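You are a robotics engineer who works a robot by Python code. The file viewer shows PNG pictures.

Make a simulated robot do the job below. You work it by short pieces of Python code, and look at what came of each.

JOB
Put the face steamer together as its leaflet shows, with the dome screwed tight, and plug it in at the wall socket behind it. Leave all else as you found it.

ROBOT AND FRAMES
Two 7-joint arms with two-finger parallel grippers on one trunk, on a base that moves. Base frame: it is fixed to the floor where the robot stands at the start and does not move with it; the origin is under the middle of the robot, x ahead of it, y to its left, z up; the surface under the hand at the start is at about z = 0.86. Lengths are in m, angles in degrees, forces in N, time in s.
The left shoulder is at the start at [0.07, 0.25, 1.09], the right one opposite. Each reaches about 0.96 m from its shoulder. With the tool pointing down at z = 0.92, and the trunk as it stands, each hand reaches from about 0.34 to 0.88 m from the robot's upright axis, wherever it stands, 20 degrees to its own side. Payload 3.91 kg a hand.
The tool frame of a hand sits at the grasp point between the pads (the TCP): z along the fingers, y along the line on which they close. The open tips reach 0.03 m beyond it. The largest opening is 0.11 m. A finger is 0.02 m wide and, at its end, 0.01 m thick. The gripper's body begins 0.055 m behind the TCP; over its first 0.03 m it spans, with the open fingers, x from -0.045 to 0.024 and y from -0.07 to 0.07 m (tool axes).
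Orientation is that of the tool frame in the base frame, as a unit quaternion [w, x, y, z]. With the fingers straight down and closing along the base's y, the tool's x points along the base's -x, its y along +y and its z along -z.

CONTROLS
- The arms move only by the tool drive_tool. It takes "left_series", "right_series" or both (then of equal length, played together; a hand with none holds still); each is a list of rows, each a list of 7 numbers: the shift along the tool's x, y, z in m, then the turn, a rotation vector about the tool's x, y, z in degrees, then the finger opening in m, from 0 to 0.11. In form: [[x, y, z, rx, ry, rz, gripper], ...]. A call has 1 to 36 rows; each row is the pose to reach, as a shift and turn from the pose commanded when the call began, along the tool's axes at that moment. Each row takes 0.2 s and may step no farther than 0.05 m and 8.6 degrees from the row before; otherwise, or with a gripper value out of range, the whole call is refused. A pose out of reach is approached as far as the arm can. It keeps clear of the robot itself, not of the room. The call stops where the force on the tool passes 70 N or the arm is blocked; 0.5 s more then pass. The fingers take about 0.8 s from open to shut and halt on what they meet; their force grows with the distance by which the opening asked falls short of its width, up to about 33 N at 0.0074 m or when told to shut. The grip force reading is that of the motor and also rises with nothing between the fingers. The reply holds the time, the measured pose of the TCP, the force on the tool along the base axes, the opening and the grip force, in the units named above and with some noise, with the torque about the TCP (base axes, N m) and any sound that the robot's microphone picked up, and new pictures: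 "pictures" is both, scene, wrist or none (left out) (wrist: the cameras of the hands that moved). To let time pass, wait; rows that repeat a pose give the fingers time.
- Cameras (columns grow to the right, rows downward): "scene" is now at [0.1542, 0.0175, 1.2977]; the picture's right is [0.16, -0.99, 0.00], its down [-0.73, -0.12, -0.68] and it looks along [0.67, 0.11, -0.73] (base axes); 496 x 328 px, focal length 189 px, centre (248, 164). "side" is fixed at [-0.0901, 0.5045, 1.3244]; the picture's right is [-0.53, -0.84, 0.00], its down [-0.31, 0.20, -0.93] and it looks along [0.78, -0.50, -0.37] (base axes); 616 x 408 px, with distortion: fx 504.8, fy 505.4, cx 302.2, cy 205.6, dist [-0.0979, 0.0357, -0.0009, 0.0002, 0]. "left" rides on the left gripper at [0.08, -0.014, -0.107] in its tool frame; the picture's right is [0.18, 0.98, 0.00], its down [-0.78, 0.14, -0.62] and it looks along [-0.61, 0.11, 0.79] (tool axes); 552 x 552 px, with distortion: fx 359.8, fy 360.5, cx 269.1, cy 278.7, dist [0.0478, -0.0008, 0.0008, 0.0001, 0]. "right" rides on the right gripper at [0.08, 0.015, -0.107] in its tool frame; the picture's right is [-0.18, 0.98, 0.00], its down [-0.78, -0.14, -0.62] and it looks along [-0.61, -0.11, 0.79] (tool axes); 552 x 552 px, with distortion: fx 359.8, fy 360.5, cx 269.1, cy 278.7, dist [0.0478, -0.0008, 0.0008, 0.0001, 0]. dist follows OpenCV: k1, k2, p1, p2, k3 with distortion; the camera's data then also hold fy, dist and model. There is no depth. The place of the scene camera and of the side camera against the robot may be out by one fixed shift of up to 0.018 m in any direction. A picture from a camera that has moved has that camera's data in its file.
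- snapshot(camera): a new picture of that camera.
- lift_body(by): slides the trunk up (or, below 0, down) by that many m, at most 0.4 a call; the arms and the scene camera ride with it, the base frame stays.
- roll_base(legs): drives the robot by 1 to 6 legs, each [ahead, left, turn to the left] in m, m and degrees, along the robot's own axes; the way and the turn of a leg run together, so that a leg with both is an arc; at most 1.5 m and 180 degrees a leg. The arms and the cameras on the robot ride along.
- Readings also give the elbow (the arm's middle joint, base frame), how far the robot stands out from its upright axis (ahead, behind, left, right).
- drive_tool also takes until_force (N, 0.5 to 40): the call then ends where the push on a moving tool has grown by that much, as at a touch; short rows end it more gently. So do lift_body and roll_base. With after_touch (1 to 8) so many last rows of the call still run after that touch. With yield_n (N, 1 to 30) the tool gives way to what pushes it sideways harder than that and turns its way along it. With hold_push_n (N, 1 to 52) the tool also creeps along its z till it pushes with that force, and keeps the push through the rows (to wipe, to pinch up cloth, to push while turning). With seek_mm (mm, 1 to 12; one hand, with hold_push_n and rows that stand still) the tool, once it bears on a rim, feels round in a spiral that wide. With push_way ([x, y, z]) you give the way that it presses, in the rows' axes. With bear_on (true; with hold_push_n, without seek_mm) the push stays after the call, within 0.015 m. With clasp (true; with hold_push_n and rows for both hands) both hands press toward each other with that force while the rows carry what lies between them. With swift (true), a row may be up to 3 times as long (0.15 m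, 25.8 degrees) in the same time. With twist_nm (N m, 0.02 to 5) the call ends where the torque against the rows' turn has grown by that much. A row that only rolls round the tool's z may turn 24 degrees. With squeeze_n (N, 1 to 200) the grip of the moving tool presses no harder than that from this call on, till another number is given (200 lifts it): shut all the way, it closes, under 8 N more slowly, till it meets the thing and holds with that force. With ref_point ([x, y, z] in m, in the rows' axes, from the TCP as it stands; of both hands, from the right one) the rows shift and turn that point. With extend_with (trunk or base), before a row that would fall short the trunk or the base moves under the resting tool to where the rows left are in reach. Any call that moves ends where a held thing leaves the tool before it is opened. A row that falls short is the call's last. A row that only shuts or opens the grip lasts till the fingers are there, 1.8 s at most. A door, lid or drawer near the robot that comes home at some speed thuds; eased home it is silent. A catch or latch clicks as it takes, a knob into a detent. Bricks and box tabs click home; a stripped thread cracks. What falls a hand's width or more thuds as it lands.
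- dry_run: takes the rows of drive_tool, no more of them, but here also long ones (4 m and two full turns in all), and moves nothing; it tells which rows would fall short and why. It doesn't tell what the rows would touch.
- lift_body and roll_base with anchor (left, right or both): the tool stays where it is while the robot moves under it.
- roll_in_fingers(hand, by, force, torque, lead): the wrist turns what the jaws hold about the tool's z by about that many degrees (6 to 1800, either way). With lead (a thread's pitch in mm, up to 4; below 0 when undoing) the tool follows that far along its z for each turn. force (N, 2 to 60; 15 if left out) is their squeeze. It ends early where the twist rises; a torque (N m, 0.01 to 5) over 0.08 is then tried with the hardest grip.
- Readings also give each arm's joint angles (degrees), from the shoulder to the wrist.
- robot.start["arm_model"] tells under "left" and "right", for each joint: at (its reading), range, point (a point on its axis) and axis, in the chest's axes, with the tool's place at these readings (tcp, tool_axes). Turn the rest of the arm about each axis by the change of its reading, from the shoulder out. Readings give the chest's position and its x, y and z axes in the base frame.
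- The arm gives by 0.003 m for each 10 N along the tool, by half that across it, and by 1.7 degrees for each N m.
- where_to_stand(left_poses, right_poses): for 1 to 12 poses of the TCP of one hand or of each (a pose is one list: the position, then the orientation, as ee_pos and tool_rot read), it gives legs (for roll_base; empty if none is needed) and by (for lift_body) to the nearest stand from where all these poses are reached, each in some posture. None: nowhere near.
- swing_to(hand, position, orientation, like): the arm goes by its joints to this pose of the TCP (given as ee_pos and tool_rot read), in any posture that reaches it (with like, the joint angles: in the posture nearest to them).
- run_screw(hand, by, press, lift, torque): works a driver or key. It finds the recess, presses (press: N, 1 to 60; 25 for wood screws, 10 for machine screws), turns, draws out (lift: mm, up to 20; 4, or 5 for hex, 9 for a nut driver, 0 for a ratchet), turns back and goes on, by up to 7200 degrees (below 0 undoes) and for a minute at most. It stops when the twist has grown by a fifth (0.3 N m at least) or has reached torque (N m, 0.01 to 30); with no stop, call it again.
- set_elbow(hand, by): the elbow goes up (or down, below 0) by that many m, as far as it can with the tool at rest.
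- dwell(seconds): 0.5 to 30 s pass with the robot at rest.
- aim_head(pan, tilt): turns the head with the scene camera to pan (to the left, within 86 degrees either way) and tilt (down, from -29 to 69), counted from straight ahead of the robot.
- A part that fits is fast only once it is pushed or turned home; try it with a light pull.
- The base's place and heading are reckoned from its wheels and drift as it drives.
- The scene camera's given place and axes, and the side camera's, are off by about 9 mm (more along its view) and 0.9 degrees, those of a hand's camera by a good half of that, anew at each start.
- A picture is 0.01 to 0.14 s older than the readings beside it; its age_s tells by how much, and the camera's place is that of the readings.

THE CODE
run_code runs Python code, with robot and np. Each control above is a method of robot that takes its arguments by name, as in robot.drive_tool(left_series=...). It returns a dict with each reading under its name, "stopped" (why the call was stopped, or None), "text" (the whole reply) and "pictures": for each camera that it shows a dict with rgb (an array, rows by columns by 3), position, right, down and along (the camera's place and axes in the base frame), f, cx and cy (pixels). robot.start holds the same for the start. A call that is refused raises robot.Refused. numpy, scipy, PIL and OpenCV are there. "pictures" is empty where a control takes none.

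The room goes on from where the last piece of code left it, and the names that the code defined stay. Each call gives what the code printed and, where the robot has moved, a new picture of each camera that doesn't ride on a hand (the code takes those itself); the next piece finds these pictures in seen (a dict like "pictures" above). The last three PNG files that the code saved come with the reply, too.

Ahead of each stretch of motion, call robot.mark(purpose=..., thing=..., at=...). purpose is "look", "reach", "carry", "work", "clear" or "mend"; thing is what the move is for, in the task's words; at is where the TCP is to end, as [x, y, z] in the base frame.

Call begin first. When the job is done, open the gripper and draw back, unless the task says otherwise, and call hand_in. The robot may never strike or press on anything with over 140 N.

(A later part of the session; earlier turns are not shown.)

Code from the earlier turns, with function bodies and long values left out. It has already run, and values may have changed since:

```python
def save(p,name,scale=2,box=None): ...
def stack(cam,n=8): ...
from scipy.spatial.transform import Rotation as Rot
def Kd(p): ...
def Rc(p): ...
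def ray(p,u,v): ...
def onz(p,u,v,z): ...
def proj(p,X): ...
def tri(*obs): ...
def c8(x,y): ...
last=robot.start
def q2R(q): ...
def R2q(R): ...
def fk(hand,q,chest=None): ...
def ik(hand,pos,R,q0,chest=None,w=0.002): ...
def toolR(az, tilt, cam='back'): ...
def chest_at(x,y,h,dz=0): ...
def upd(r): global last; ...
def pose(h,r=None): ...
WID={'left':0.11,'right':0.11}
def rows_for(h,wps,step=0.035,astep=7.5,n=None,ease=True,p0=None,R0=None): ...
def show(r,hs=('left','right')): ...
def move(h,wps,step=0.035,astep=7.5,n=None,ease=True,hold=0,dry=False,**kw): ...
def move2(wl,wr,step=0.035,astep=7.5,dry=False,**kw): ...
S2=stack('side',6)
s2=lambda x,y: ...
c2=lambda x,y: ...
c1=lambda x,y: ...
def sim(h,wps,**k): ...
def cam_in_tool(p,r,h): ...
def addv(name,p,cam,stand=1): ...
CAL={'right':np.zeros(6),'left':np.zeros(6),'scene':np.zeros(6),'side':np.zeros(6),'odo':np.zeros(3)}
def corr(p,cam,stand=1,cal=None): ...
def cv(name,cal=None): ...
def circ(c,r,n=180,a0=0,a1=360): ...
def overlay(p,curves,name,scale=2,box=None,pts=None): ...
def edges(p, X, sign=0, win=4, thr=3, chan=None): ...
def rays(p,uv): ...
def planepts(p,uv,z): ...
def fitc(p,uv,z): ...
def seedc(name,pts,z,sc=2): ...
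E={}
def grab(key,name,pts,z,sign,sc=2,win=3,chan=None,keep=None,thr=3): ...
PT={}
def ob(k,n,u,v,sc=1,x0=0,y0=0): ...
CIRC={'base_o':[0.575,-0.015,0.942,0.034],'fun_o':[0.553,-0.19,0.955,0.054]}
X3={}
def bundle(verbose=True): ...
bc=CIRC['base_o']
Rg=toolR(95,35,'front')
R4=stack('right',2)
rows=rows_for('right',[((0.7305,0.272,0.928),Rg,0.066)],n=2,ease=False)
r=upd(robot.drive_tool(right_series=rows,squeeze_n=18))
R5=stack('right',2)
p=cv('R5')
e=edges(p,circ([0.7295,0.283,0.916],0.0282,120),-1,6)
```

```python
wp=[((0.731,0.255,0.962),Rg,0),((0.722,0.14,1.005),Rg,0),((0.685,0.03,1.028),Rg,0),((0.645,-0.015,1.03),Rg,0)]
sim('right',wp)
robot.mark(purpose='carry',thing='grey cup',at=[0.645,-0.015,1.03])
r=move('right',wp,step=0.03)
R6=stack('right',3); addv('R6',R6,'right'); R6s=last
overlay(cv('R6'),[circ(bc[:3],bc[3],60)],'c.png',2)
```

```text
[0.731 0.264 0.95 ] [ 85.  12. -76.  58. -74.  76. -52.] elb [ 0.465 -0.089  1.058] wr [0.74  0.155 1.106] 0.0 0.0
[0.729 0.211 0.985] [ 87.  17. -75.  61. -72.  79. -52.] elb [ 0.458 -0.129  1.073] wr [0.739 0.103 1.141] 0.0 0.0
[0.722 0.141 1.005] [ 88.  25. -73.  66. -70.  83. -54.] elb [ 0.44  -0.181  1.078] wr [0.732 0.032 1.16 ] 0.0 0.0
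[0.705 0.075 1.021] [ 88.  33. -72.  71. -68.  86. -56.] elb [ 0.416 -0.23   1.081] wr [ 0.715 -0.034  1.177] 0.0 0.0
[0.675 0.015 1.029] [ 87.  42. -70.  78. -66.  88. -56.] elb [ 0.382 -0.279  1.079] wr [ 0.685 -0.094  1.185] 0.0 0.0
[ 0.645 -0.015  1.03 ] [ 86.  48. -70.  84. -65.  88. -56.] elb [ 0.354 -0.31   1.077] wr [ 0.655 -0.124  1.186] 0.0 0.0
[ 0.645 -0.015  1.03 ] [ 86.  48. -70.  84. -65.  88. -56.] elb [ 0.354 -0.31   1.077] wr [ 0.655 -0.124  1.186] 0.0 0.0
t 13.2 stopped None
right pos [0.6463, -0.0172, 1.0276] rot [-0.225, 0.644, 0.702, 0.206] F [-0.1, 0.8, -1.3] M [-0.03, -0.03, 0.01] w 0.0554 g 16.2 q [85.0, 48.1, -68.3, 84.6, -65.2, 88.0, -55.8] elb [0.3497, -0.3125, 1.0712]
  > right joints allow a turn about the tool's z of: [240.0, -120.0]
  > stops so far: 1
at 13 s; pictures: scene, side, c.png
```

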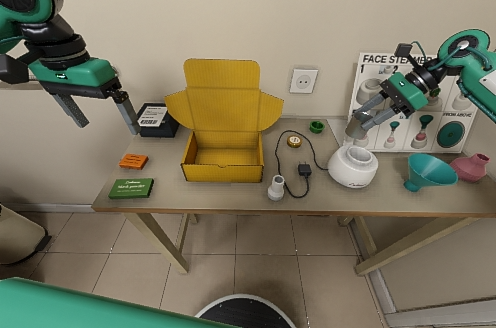

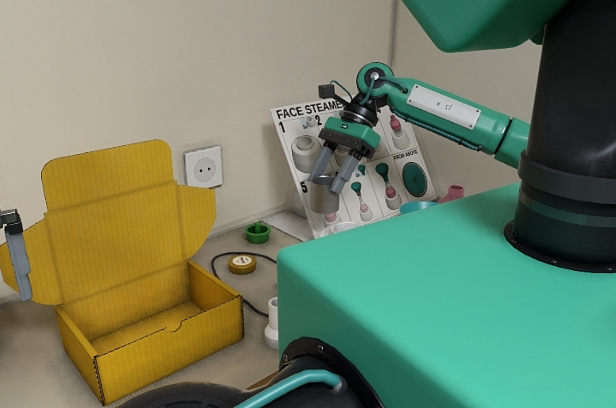

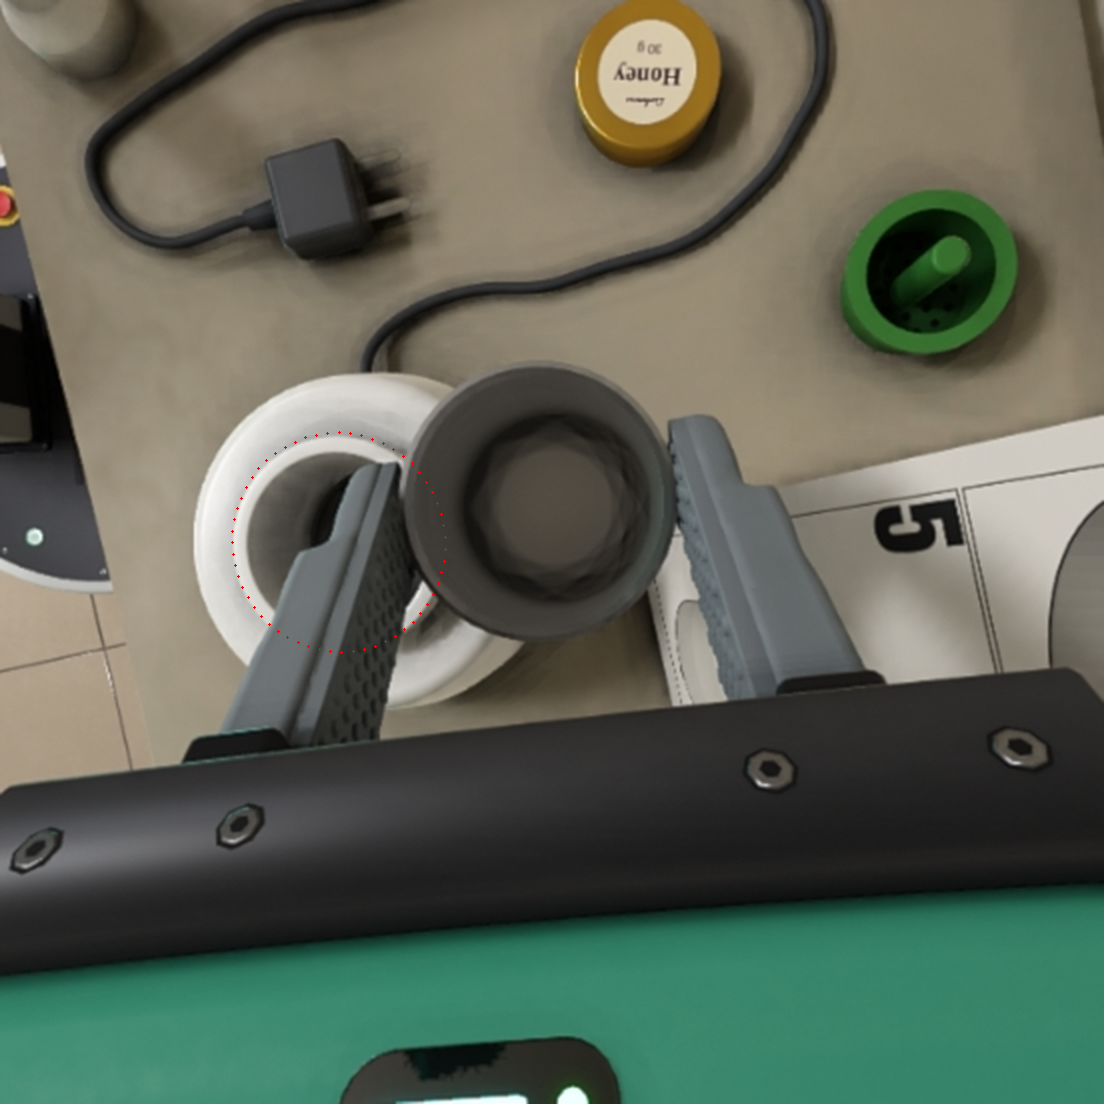

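```python
grab('base_i','R6',[(247,540),(275,475),(335,451),(375,458),(272,605),(425,583)],0.942,1,keep=lambda u,v:(u<380 and v<465) or (u<300 and v<545) or (u<275 and v<605))
grab('base_o','R6',[(233,540),(265,462),(335,435),(385,445),(262,620),(408,632),(435,600)],0.942,-1,keep=lambda u,v:(u>405 and v>600))if False else None
grab('bask_o','R6',[(845,290),(880,215),(945,190),(1017,255),(985,320),(915,353),(860,330)],0.887,0,chan=[1,-1,0.3],keep=lambda u,v:not(u<880 and v>280))
grab('bask_o','R2',[(705,680),(725,632),(765,618),(810,632),(827,670),(820,690)],0.887,0,chan=[1,-1,0.3],keep=lambda u,v:v<688 and u>800) if False else None
ob('tin','R6',647,71,2); ob('30g','R6',649,48,2); ob('stem','R6',952,254,2)
CIRC['base_i']=[0.5746,-0.013,0.942,0.0287]; CIRC['cup_o']=[0.7295,0.283,0.916,0.028]
CIRC.pop('fun_o')
bundle()
print('base_i R6',[ (z,fitc(cv('R6'),E[('base_i','R6')],z)) for z in (0.94,0.944)])
print('bask',[ (z,fitc(cv('R6'),E[('bask_o','R6')],z)) for z in (0.882,0.887,0.892)])
e=edges(cv('R6'),circ([0.6463,-0.006,1.014],0.028,120),1,6,thr=5); e=e[(e[:,1]<215)|(e[:,1]>300)]
tp,tR=pose('right'); zc=tp[2]+(CIRC['cup_o'][2]-0.929); cupc=fitc(cv('R6'),e,zc); print('cup now',cupc,zc,tp,cupc[:2]-tp[:2])
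overlay(cv('R6'),[],'c.png',2,None,np.vstack([e,E[('base_i','R6')],E[('bask_o','R6')]]))
```

```text
base_i R6 [ 0.5743 -0.0139  0.0288] 52
bask_o R6 [0.7727 0.0694 0.0275] 91
   base_o Rr rms px 1.01
   base_o R1 rms px 0.44
   base_o R2 rms px 0.18
   base_i R1 rms px 0.17
   base_i R6 rms px 0.16
   cup_o R3 rms px 0.21
   cup_o R4 rms px 0.18
  fing [[-0.3, 0.1], [-0.2, 0.4], [0.2, 0.2], [0.3, -3.4]]
  fing [[0.6, 0.5], [-0.2, 0.4], [-0.3, -0.2], [-0.5, -1.2]]
  fing [[-0.1, -0.4], [0.0, 0.7], [-0.1, -0.3], [-0.1, 2.1]]
right [-0.0001 -0.0008  0.0007  0.0063  0.0007 -0.0065]
left [ 0.004   0.0028  0.0035 -0.0037  0.0057 -0.0004]
scene [-0.004  -0.0004 -0.0147 -0.0092  0.0099 -0.0245]
side [ 0.0004 -0.0072 -0.0068 -0.0089 -0.0031 -0.0007]
odo [-0.0008  0.002   0.0005]
fg [-0.0005  0.0008 -0.0025]
flap_top [0.629  0.2195 1.0489]
lidfold [0.6193 0.2854 1.0786]
holeL [0.8422 0.1621 1.0109]
holeR [0.8462 0.1431 1.0104]
plateTL [0.8375 0.1942 1.0507]
plateTR [0.8522 0.1125 1.0501]
plateBR [0.8519 0.1135 0.9702]
tin [0.6801 0.1553 0.8763]
stem [0.7747 0.0715 0.8987]
leafc [ 0.6696 -0.0095  0.8634]
30g [0.6813 0.1634 0.8758]
neck [0.4507 0.2051 0.9287]
dome [ 0.6488 -0.3863  0.9285]
leafTL [0.824  0.0107 1.1248]
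base_o [ 0.5743 -0.0137  0.9408  0.0341]
base_i [ 0.574  -0.0136  0.942   0.029 ]
cup_o [0.7296 0.2832 0.9166 0.0282]
base_i R6 [(0.94, array([ 0.5731, -0.0136,  0.0292])), (0.944, array([ 0.5747, -0.0135,  0.0286]))]
bask [(0.882, array([0.775 , 0.0711, 0.0281])), (0.887, array([0.7729, 0.0696, 0.0276])), (0.892, array([0.7708, 0.0682, 0.0271]))]
cup now [ 0.6452 -0.0071  0.0276] 1.0151821107807049 [ 0.6463 -0.0172  1.0276] [-0.0011  0.0101]
at 13 s; pictures: c.png
```

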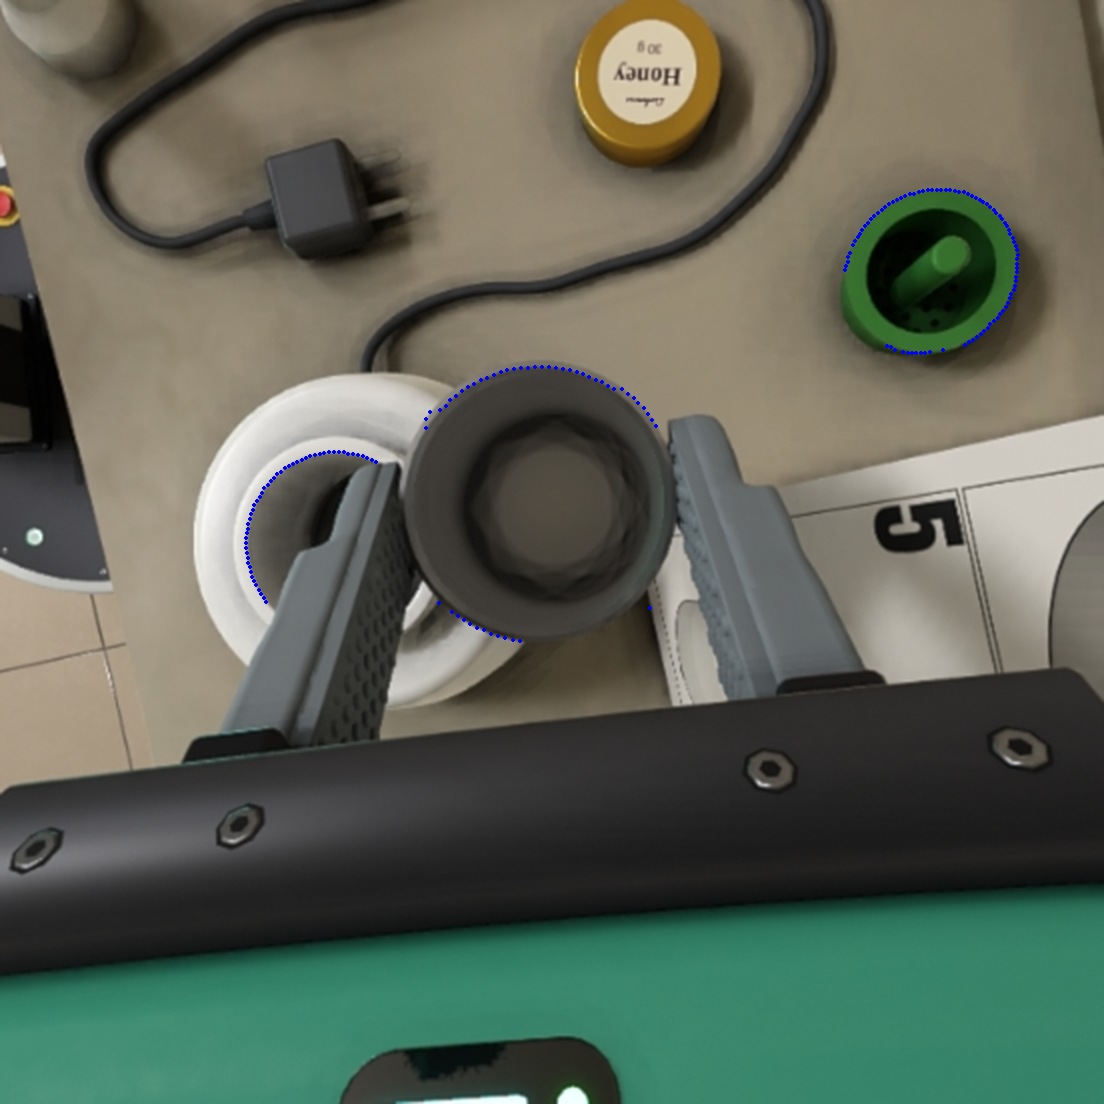

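```python
def avgpose(h,n=6):
    ps=[];qs=[]
    for i in range(n):
        r=robot.snapshot(camera='scene')
        if h+'_ee_pos' not in r: return pose(h)
        ps.append(r[h+'_ee_pos']);qs.append(q2R(r[h+'_tool_rot']))
    return np.mean(ps,0),Rot.from_matrix(qs).mean().as_matrix(),np.std(ps,0)
print(avgpose('right'))
robot.mark(purpose='carry',thing='grey cup',at=[0.5747,-0.0244,1.016])
r=move('right',[((0.59,-0.0235,1.026),Rg,0),((0.5747,-0.0244,1.016),Rg,0)],step=0.02)
C7=stack('scene',4); R7=stack('right',2); save(C7,'a.png',10,(320,110,400,195)); save(R7,'c.png',2)
```

```text
(array([ 0.6463, -0.0172,  1.0276]), array([[-0.0698,  0.9963, -0.0505],
       [ 0.811 ,  0.0862,  0.5787],
       [ 0.5809, -0.0006, -0.814 ]]))
t 14.7 stopped None
right pos [0.5736, -0.0239, 1.0155] rot [-0.221, 0.646, 0.702, 0.202] F [-0.3, 0.1, -0.1] M [-0.01, 0.01, 0.0] w 0.0554 g 15.6 q [81.9, 57.1, -66.8, 100.0, -64.3, 84.7, -50.4] elb [0.3001, -0.3543, 1.065]
  > right joints allow a turn about the tool's z of: [230.0, -120.0]
  > stops so far: 1
at 15 s; pictures: scene, side, a.png, c.png
```

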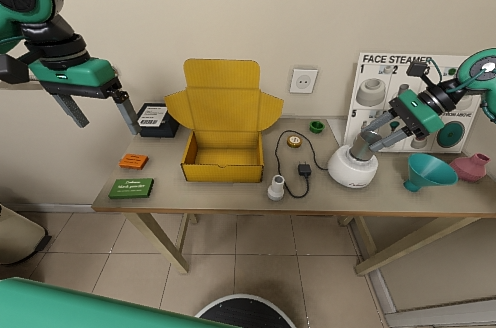

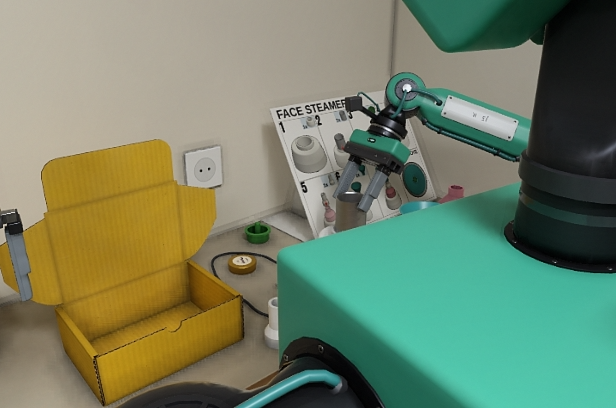

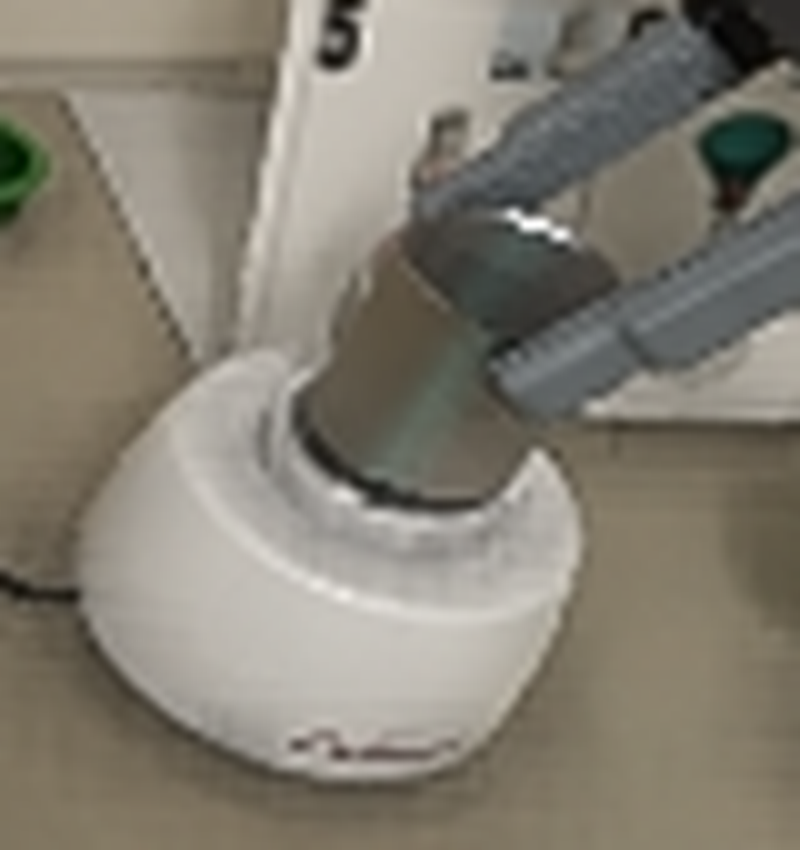

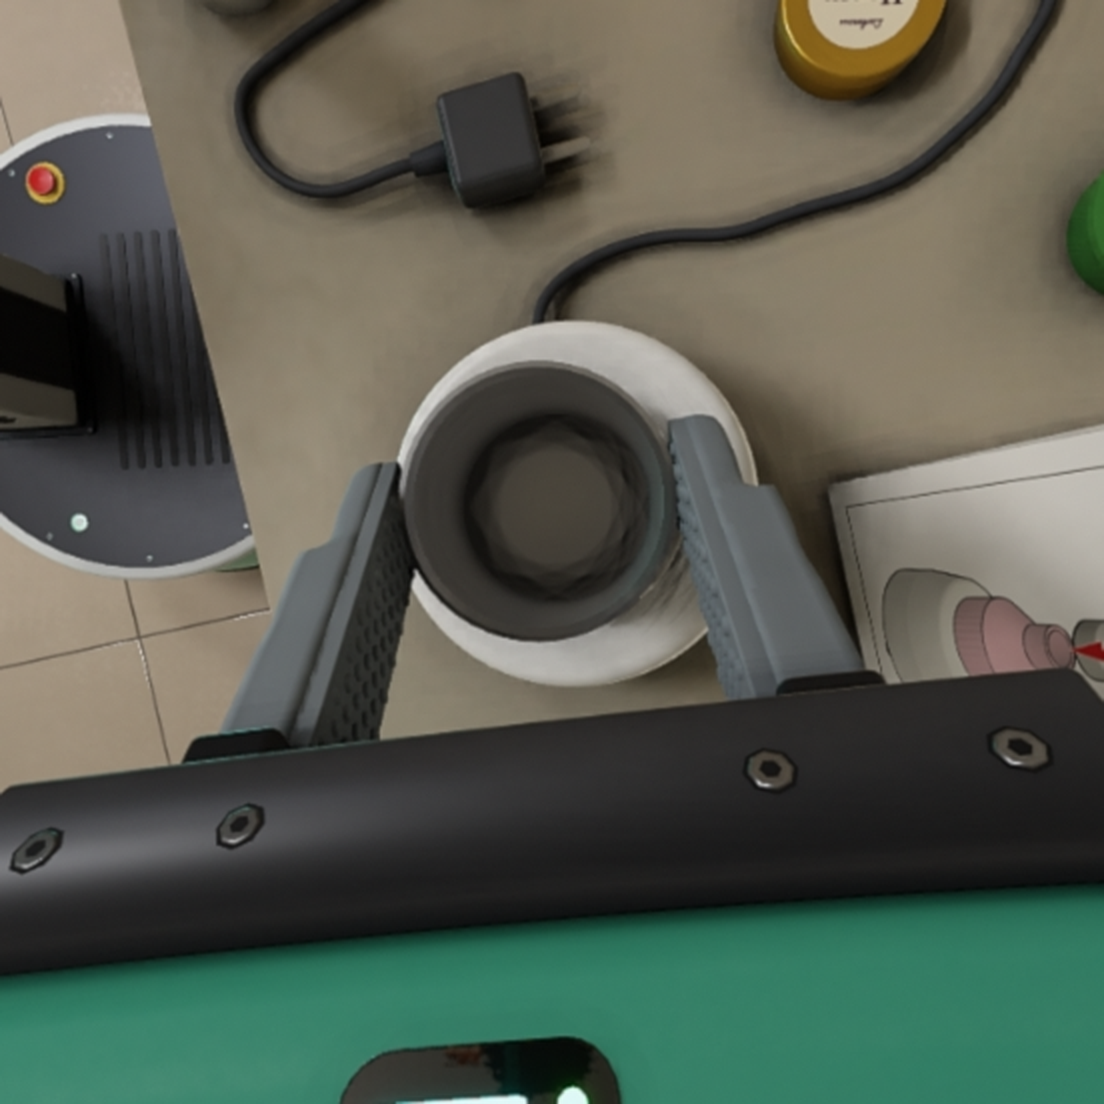

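```python
addv('R7',R7,'right'); p=cv('R7')
e=grab('base_sil','R7',[(420,420),(490,340),(575,320),(690,362),(757,470),(690,645),(575,686),(460,650)],0.89,-1,keep=lambda u,v:(v<440 and u>425) or (v>615 and 430<u<700))
for z in (0.875,0.89,0.92): print(z,fitc(p,e,z))
robot.mark(purpose='carry',thing='grey cup',at=[0.5745,-0.0244,0.968])
r=move('right',[((0.5745,-0.0243,1.011),None,0),((0.5745,-0.0243,0.96),None,0)],step=0.005,ease=False,until_force=4)
```

```text
base_sil R7 [ 0.5722 -0.0136  0.0651] 65
0.875 [ 0.5713 -0.0132  0.0689]
0.89 [ 0.5721 -0.0135  0.0651]
0.92 [ 0.5738 -0.0142  0.0575]
t 16.4 stopped stopped in row 6 (right hand): the force on the tool changed by as much as was asked; the commanded pose now lies on the row's line, as far along as the tool got
right pos [0.575, -0.0236, 0.9959] rot [-0.221, 0.645, 0.703, 0.205] F [0.4, -0.5, -1.6] M [0.0, -0.05, 0.04] w 0.0554 g 15.7 q [79.9, 57.5, -67.1, 100.4, -65.4, 82.9, -51.6] elb [0.2948, -0.3555, 1.0603]
  > right joints allow a turn about the tool's z of: [230.0, -120.0]
  > stops so far: 1
  > stopped in row 6 (right hand): the force on the tool changed by as much as was asked; the commanded pose now lies on the row's line, as far along as the tool got
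at 16 s; pictures: scene, side
```

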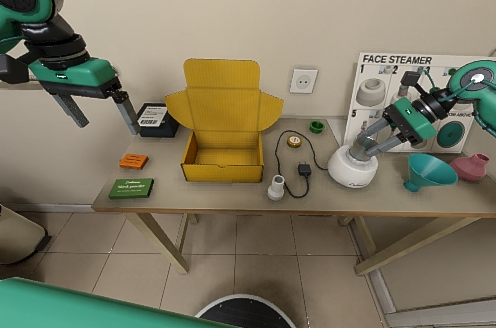

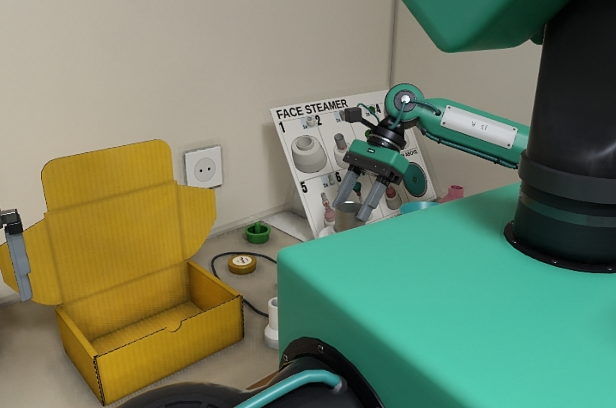

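```python
r=move('right',[((0.5745,-0.0238,0.96),None,0)],step=0.005,ease=False,until_force=6)
C8=stack('scene',4); R8=stack('right',2); save(C8,'a.png',10,(320,110,400,195)); save(R8,'c.png',2)
```

```text
t 18.4 stopped stopped in row 7 (right hand): the force on the tool changed by as much as was asked; the commanded pose now lies on the row's line, as far along as the tool got
right pos [0.5753, -0.0256, 0.9716] rot [-0.22, 0.645, 0.702, 0.206] F [1.4, 0.0, 0.5] M [0.02, -0.04, -0.02] w 0.0554 g 15.7 q [77.5, 57.8, -67.6, 101.0, -66.8, 80.9, -52.8] elb [0.2928, -0.3585, 1.0479]
  > right joints allow a turn about the tool's z of: [230.0, -120.0]
  > stops so far: 1
  > stopped in row 7 (right hand): the force on the tool changed by as much as was asked; the commanded pose now lies on the row's line, as far along as the tool got
at 18 s; pictures: scene, side, a.png, c.png
```

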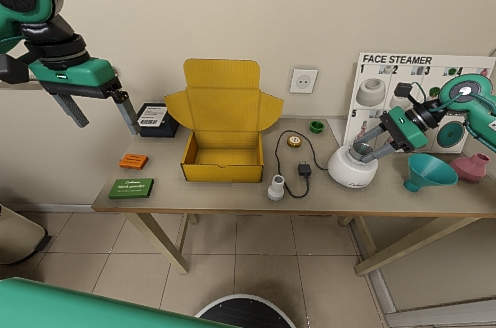

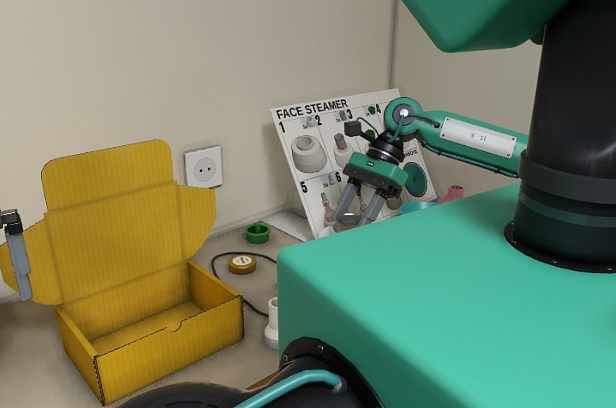

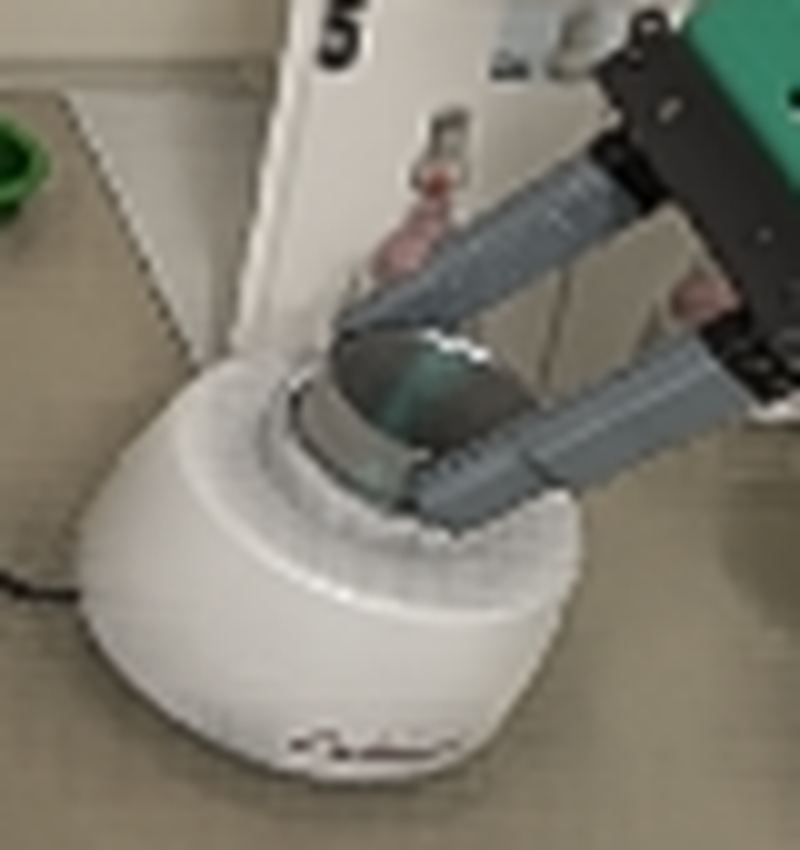

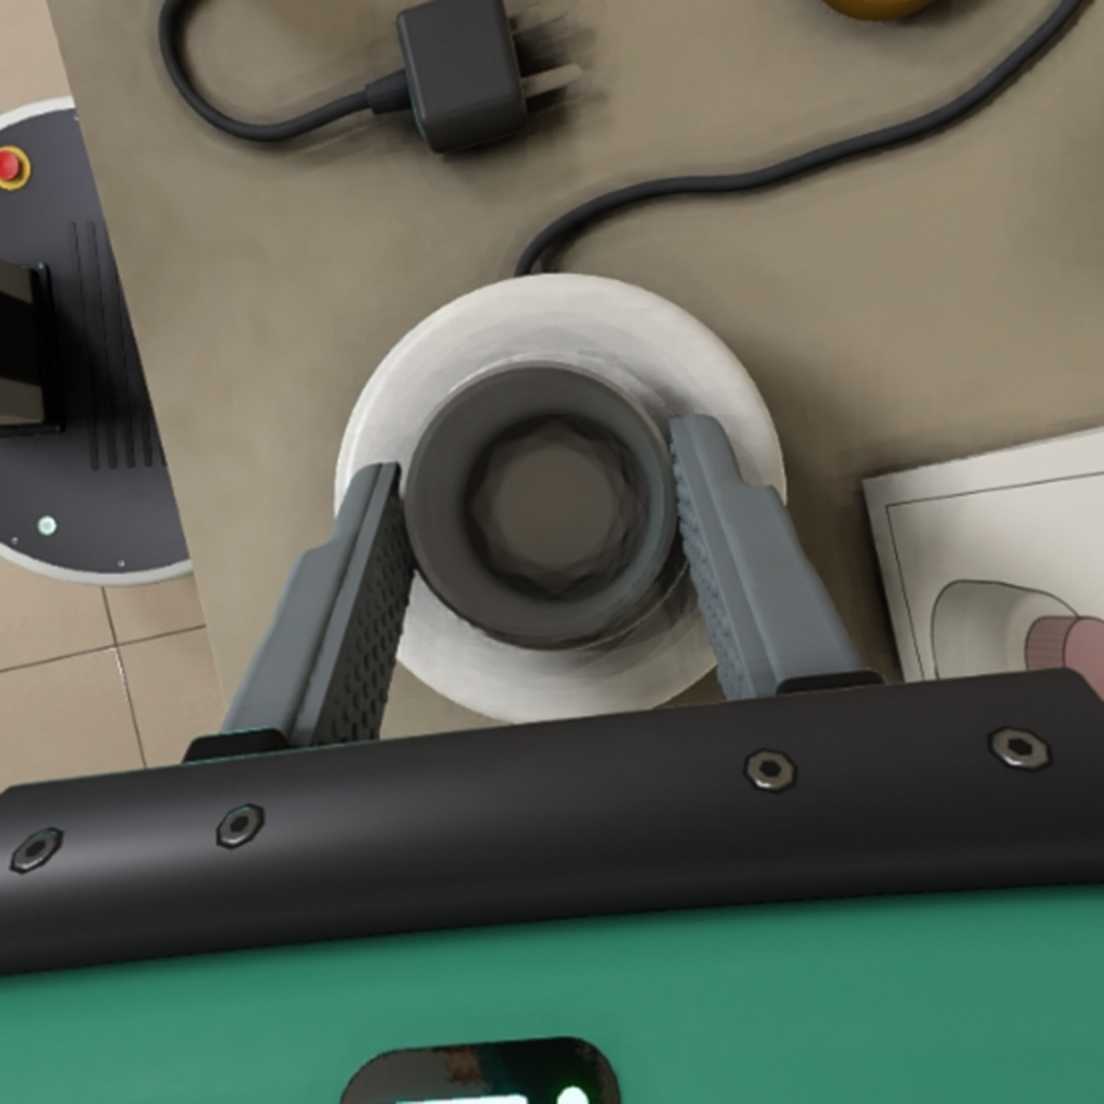

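```python
robot.mark(purpose='clear',thing='grey cup',at=[0.585,-0.012,1.02])
p0,R0=pose('right')
rows=[[0,0,0,0,0,0,0.07]]; WID['right']=0.07
rows+=rows_for('right',[((0.576,-0.025,0.995),R0,0.07),((0.585,-0.012,1.025),toolR(96,27,'front'),0.07)],step=0.025)
r=upd(robot.drive_tool(right_series=rows)); show(r,('right',))
R9=stack('right',3); addv('R9',R9,'right'); C9=stack('scene',4)
save(C9,'a.png',10,(320,110,400,195))
overlay(cv('R9'),[circ([0.574,-0.0136,0.956],0.0282,40)],'c.png',2)
```

```text
t 19.9 stopped None
right pos [0.5853, -0.0101, 1.0261] rot [-0.173, 0.65, 0.724, 0.151] F [0.4, -0.1, -0.5] M [-0.01, -0.01, 0.03] w 0.0705 g 0.2 q [85.6, 52.0, -68.2, 98.2, -69.8, 90.9, -47.1] elb [0.3301, -0.3304, 1.0801]
  > right joints allow a turn about the tool's z of: [230.0, -120.0]
  > stops so far: 1
at 20 s; pictures: scene, side, a.png, c.png
```

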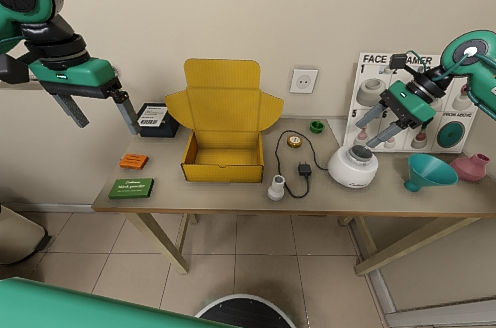

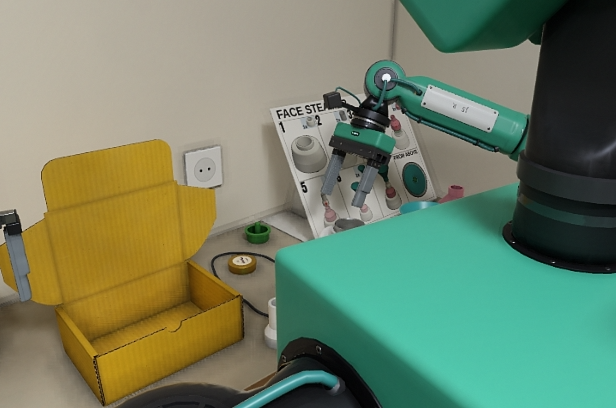

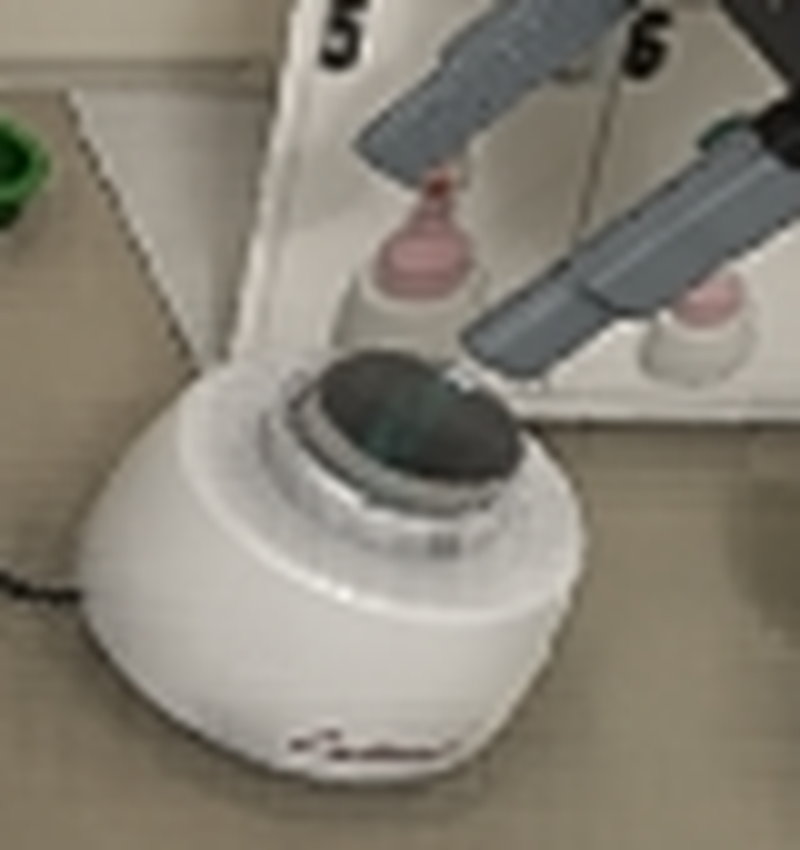

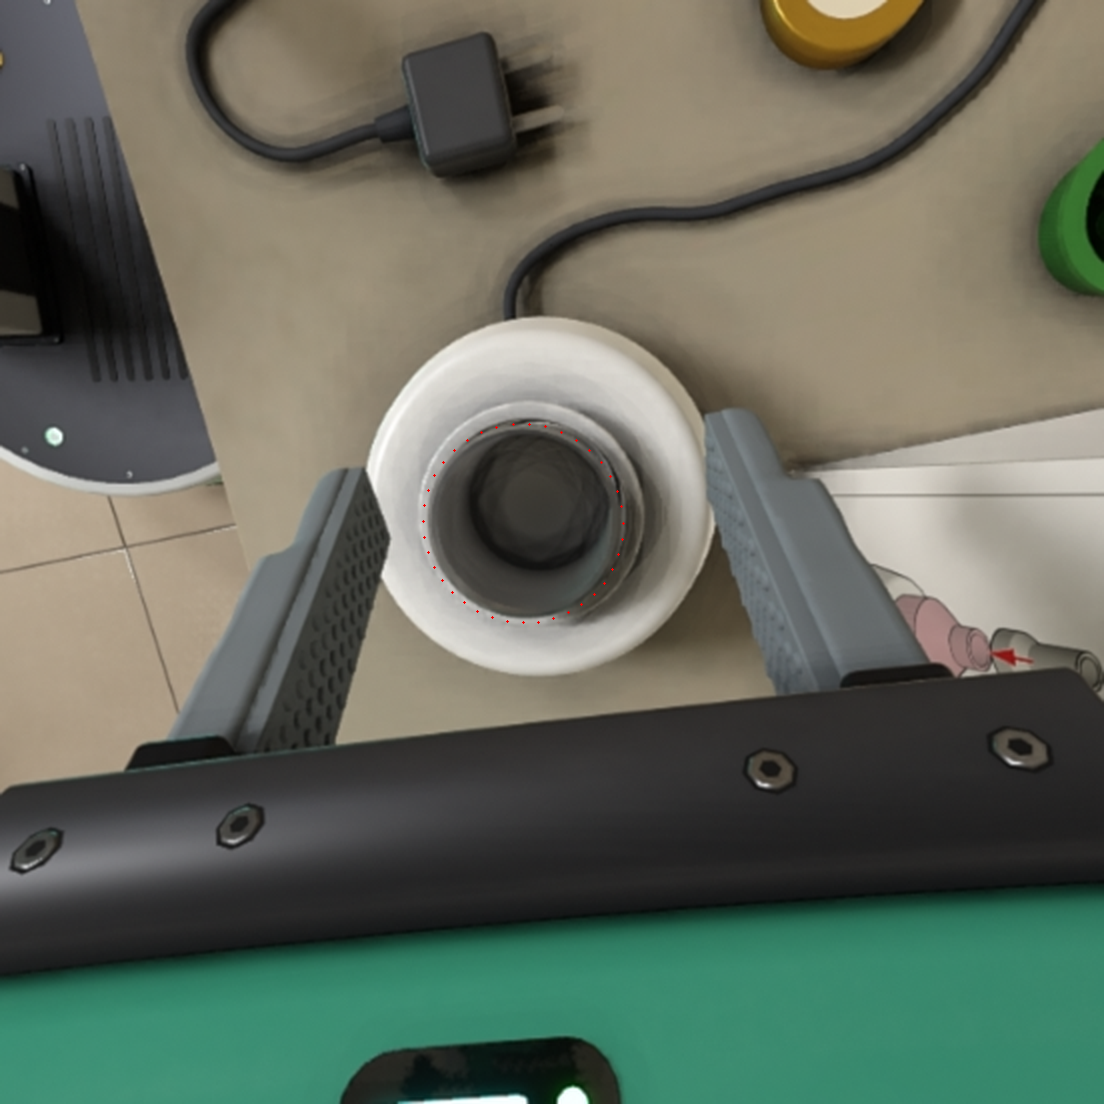

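```python
grab('cupin_i','R9',[(432,520),(525,431),(618,515),(530,617),(460,455),(590,590)],0.951,1)
grab('base_o','R9',[(420,500),(450,432),(530,401),(600,425),(643,500),(620,580)],0.941,0,keep=lambda u,v:v<480)
Rb=toolR(97,0,'front')
wp=[((0.66,0.07,1.025),toolR(97,13,'front'),0.05),((0.755,0.08,0.99),toolR(97,2,'front'),0.034),((0.7745,0.0715,0.955),Rb,0.03)]
sim('right',wp)
robot.mark(purpose='reach',thing='green basket',at=[0.7745,0.0715,0.955])
r=move('right',wp,step=0.03)
R10=stack('right',3); addv('R10',R10,'right')
overlay(cv('R10'),[circ([0.7745,0.0712,0.883],0.028,40),circ([0.7745,0.0712,0.899],0.006,12)],'c.png',2)
```

```text
cupin_i R9 [ 0.5734 -0.0145  0.0275] 84
base_o R9 [ 0.5746 -0.0134  0.0341] 47
[0.597 0.01  1.026] [ 87.  48. -70.  95. -72.  92. -46.] elb [ 0.352 -0.311  1.085] wr [ 0.606 -0.067  1.199] 0.0 0.0
[0.64  0.061 1.025] [ 91.  36. -74.  86. -79.  95. -45.] elb [ 0.403 -0.25   1.104] wr [0.647 0.009 1.208] 0.0 0.0
[0.698 0.076 1.018] [ 94.  27. -79.  72. -84.  98. -51.] elb [ 0.433 -0.194  1.12 ] wr [0.701 0.047 1.206] 0.0 0.0
[0.756 0.08  0.989] [ 94.  18. -83.  55. -90.  98. -59.] elb [ 0.455 -0.133  1.123] wr [0.757 0.074 1.179] 0.0 0.0
[0.774 0.072 0.955] [ 92.  16. -85.  50. -92.  96. -63.] elb [ 0.459 -0.119  1.11 ] wr [0.775 0.071 1.145] 0.0 0.0
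[0.774 0.072 0.955] [ 92.  16. -85.  50. -92.  96. -63.] elb [ 0.459 -0.119  1.11 ] wr [0.775 0.071 1.145] 0.0 0.0
t 22.6 stopped None
right pos [0.7754, 0.0721, 0.9556] rot [0.0, 0.663, 0.748, 0.001] F [0.1, -0.5, -0.3] M [0.01, 0.02, 0.03] w 0.03 g 0.1 q [92.0, 16.9, -83.8, 52.2, -92.7, 96.3, -61.7] elb [0.4558, -0.1261, 1.1098]
  > right joints allow a turn about the tool's z of: [230.0, -110.0]
  > stops so far: 1
at 23 s; pictures: scene, side, c.png
```

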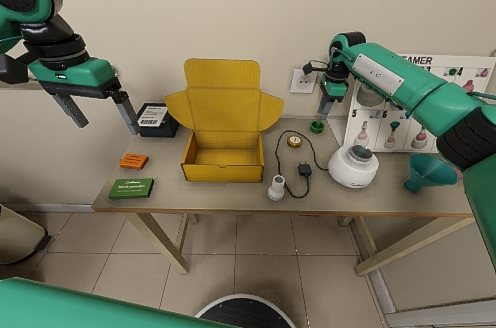

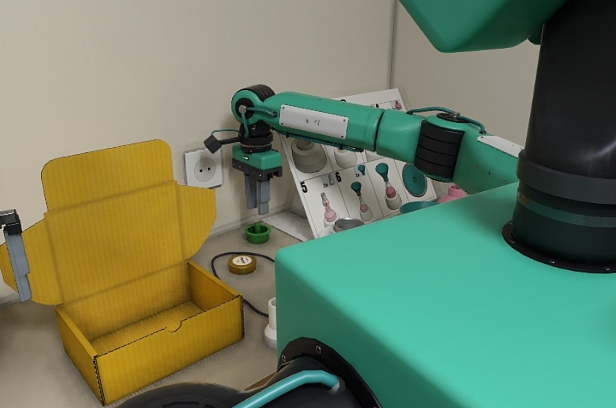

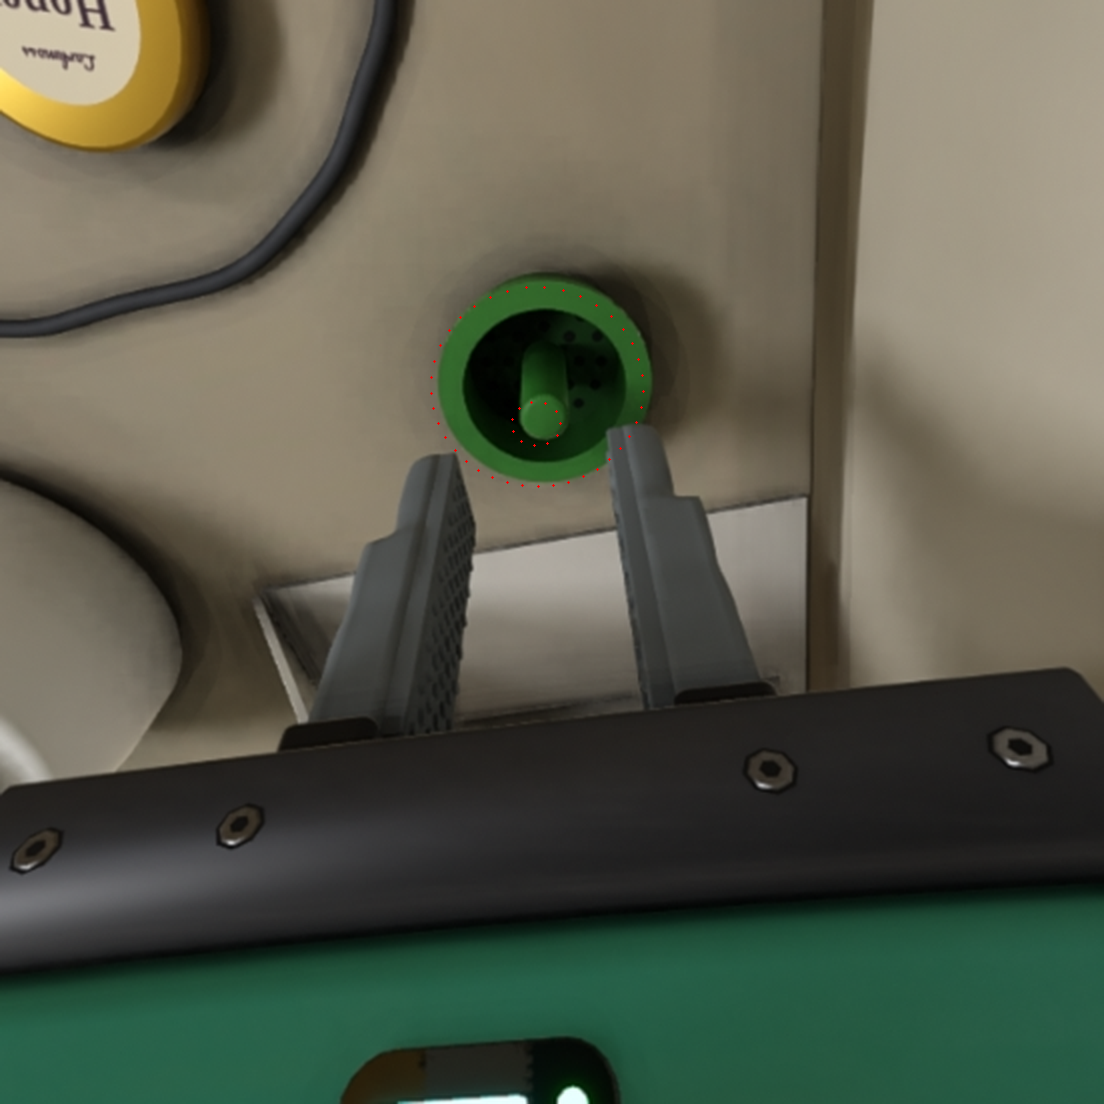

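```python
grab('bask_o','R10',[(439,380),(470,305),(545,279),(620,305),(652,380),(545,481),(475,460)],0.883,0,chan=[1,-1,0.3],keep=lambda u,v:not(u>600 and v>415) and v>310)
grab('bask_i','R10',[(463,385),(490,328),(545,309),(605,332),(626,385),(545,461),(485,438)],0.883,1,keep=lambda u,v:not(u>600 and v>415))
grab('bask_i','R6',[(867,280),(895,225),(945,209),(997,260),(970,312),(920,333),(880,318)],0.883,1)
ob('stem','R10',543,417,2)
CIRC['bask_o']=[0.775,0.072,0.883,0.028];CIRC['bask_i']=[0.775,0.072,0.883,0.021]
bundle(False); print(X3['stem'],CAL['right'])
print(tri((cv('R10'),543/2,417/2),(cv('R6'),952/2,254/2),(cv('R2'),779/2,693/2)))
for z in (0.881,0.883,0.885): print(z,fitc(cv('R10'),E[('bask_o','R10')],z),fitc(cv('R10'),E[('bask_i','R10')],z))
```

```text
bask_o R10 [0.7766 0.0726 0.028 ] 70
bask_i R10 [0.7766 0.0726 0.0214] 112
bask_i R6 [0.7747 0.0711 0.0212] 120
base_o [ 0.5747 -0.0137  0.941   0.0341]
base_i [ 0.5745 -0.0139  0.9427  0.0289]
cup_o [0.7296 0.2828 0.9174 0.0281]
bask_o [0.7766 0.0715 0.881  0.0284]
bask_i [0.7766 0.0716 0.8815 0.0216]
[0.7762 0.0719 0.8977] [-0.0008  0.0001  0.0003  0.0088  0.0048 -0.0062]
(array([0.7763, 0.0719, 0.8975]), [0.0001, 0.0001, 0.0001])
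0.881 [0.7767 0.0715 0.0285] [0.7766 0.0713 0.0217]
0.883 [0.7767 0.0724 0.0281] [0.7767 0.0722 0.0215]
0.885 [0.7767 0.0733 0.0278] [0.7767 0.0732 0.0213]
at 23 s; pictures: none, as the robot has not moved
```

```python
robot.mark(purpose='reach',thing='green basket',at=[0.7765,0.0718,0.9135])
rows=rows_for('right',[((0.7765,0.0718,0.9135),Rb,0.023)],step=0.012); rows.append(rows[-1][:6]+[0.0])
r=upd(robot.drive_tool(right_series=rows,squeeze_n=18)); WID['right']=0.0; show(r,('right',))
R11=stack('right',2); addv('R11',R11,'right'); R11s=last
overlay(cv('R11'),[circ(CIRC['bask_o'][:3],CIRC['bask_o'][3],40)],'c.png',2)
```

```text
t 25.0 stopped None
right pos [0.7745, 0.0715, 0.9131] rot [-0.002, 0.664, 0.748, 0.002] F [0.1, -0.2, -0.1] M [-0.01, -0.01, -0.04] w 0.0109 g 16.1 q [88.8, 17.5, -84.6, 53.2, -93.7, 93.0, -61.4] elb [0.4557, -0.1286, 1.0871]
  > right joints allow a turn about the tool's z of: [230.0, -110.0]
  > stops so far: 1
at 25 s; pictures: scene, side, c.png
```

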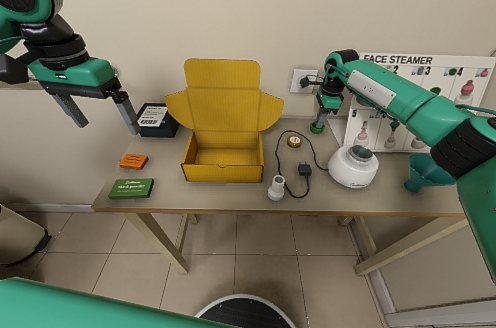

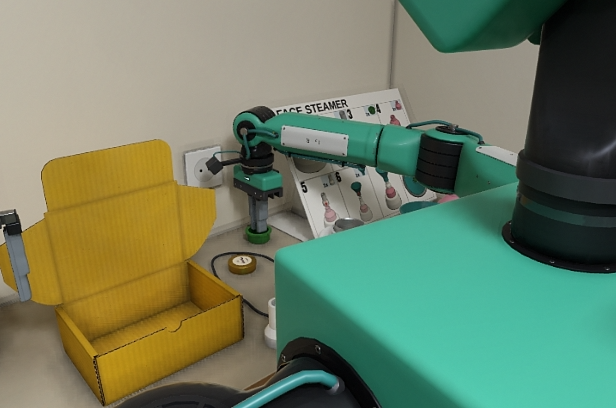

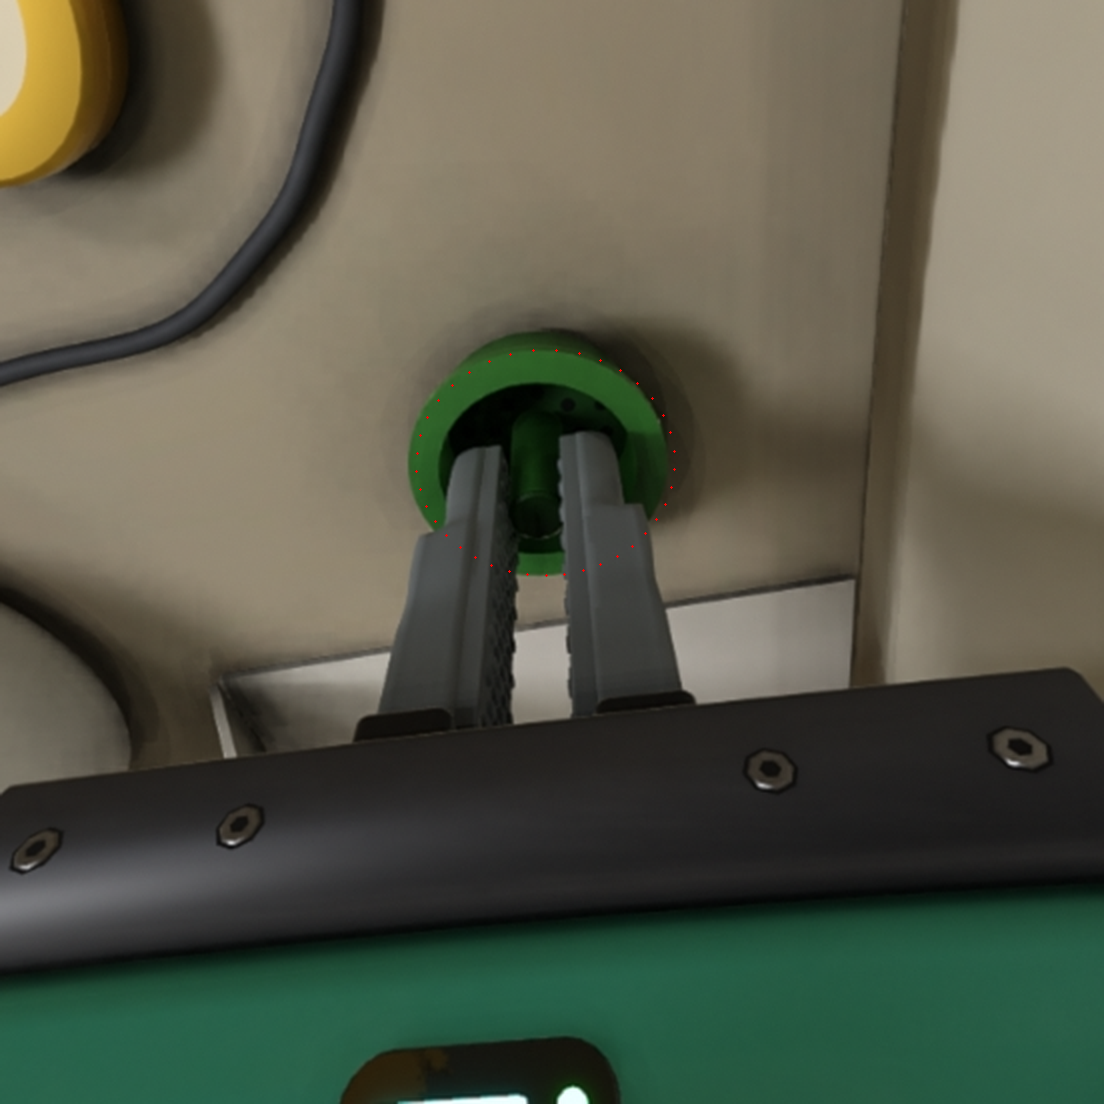

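```python
wp=[((0.768,0.076,0.95),Rb,0),((0.69,0.065,1.012),Rb,0),((0.605,0.005,1.025),Rb,0),((0.574,-0.014,1.016),Rb,0)]
sim('right',wp)
robot.mark(purpose='carry',thing='green basket',at=[0.574,-0.014,1.016])
r=move('right',wp,step=0.03)
R12=stack('right',3); addv('R12',R12,'right'); tp,tR=pose('right')
overlay(cv('R12'),[circ([tp[0],tp[1],tp[2]-0.0316],0.0284,40),circ([0.574,-0.014,0.951],0.0282,40),circ(CIRC['base_o'][:3],0.0341,60)],'c.png',4,(150,80,400,330))
```

```text
[0.772 0.075 0.936] [ 90.  17. -84.  52. -93.  95. -62.] elb [ 0.459 -0.122  1.096] wr [0.772 0.074 1.126] 0.0 0.0
[0.731 0.072 0.992] [ 94.  22. -83.  64. -91. 100. -55.] elb [ 0.447 -0.158  1.121] wr [0.731 0.072 1.182] 0.0 0.0
[0.668 0.055 1.017] [ 95.  30. -81.  80. -88. 102. -46.] elb [ 0.424 -0.212  1.127] wr [0.668 0.055 1.207] 0.0 0.0
[0.61  0.008 1.025] [ 95.  41. -79.  94. -85. 104. -43.] elb [ 0.385 -0.272  1.125] wr [0.61  0.008 1.215] 0.0 0.0
[ 0.574 -0.014  1.016] [ 94.  46. -79. 102. -84. 103. -41.] elb [ 0.359 -0.303  1.118] wr [ 0.574 -0.014  1.206] 0.0 0.0
[ 0.574 -0.014  1.016] [ 94.  46. -79. 102. -84. 103. -41.] elb [ 0.359 -0.303  1.118] wr [ 0.574 -0.014  1.206] 0.0 0.0
t 27.6 stopped None
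right pos [0.5748, -0.0149, 1.0156] rot [0.001, 0.66, 0.751, -0.002] F [-0.5, 0.1, -1.0] M [0.02, 0.03, -0.02] w 0.0109 g 16.0 q [94.8, 46.7, -79.3, 102.5, -83.8, 103.1, -40.6] elb [0.3556, -0.3073, 1.1228]
  > right joints allow a turn about the tool's z of: [210.0, -130.0]
  > stops so far: 1
at 28 s; pictures: scene, side, c.png
```

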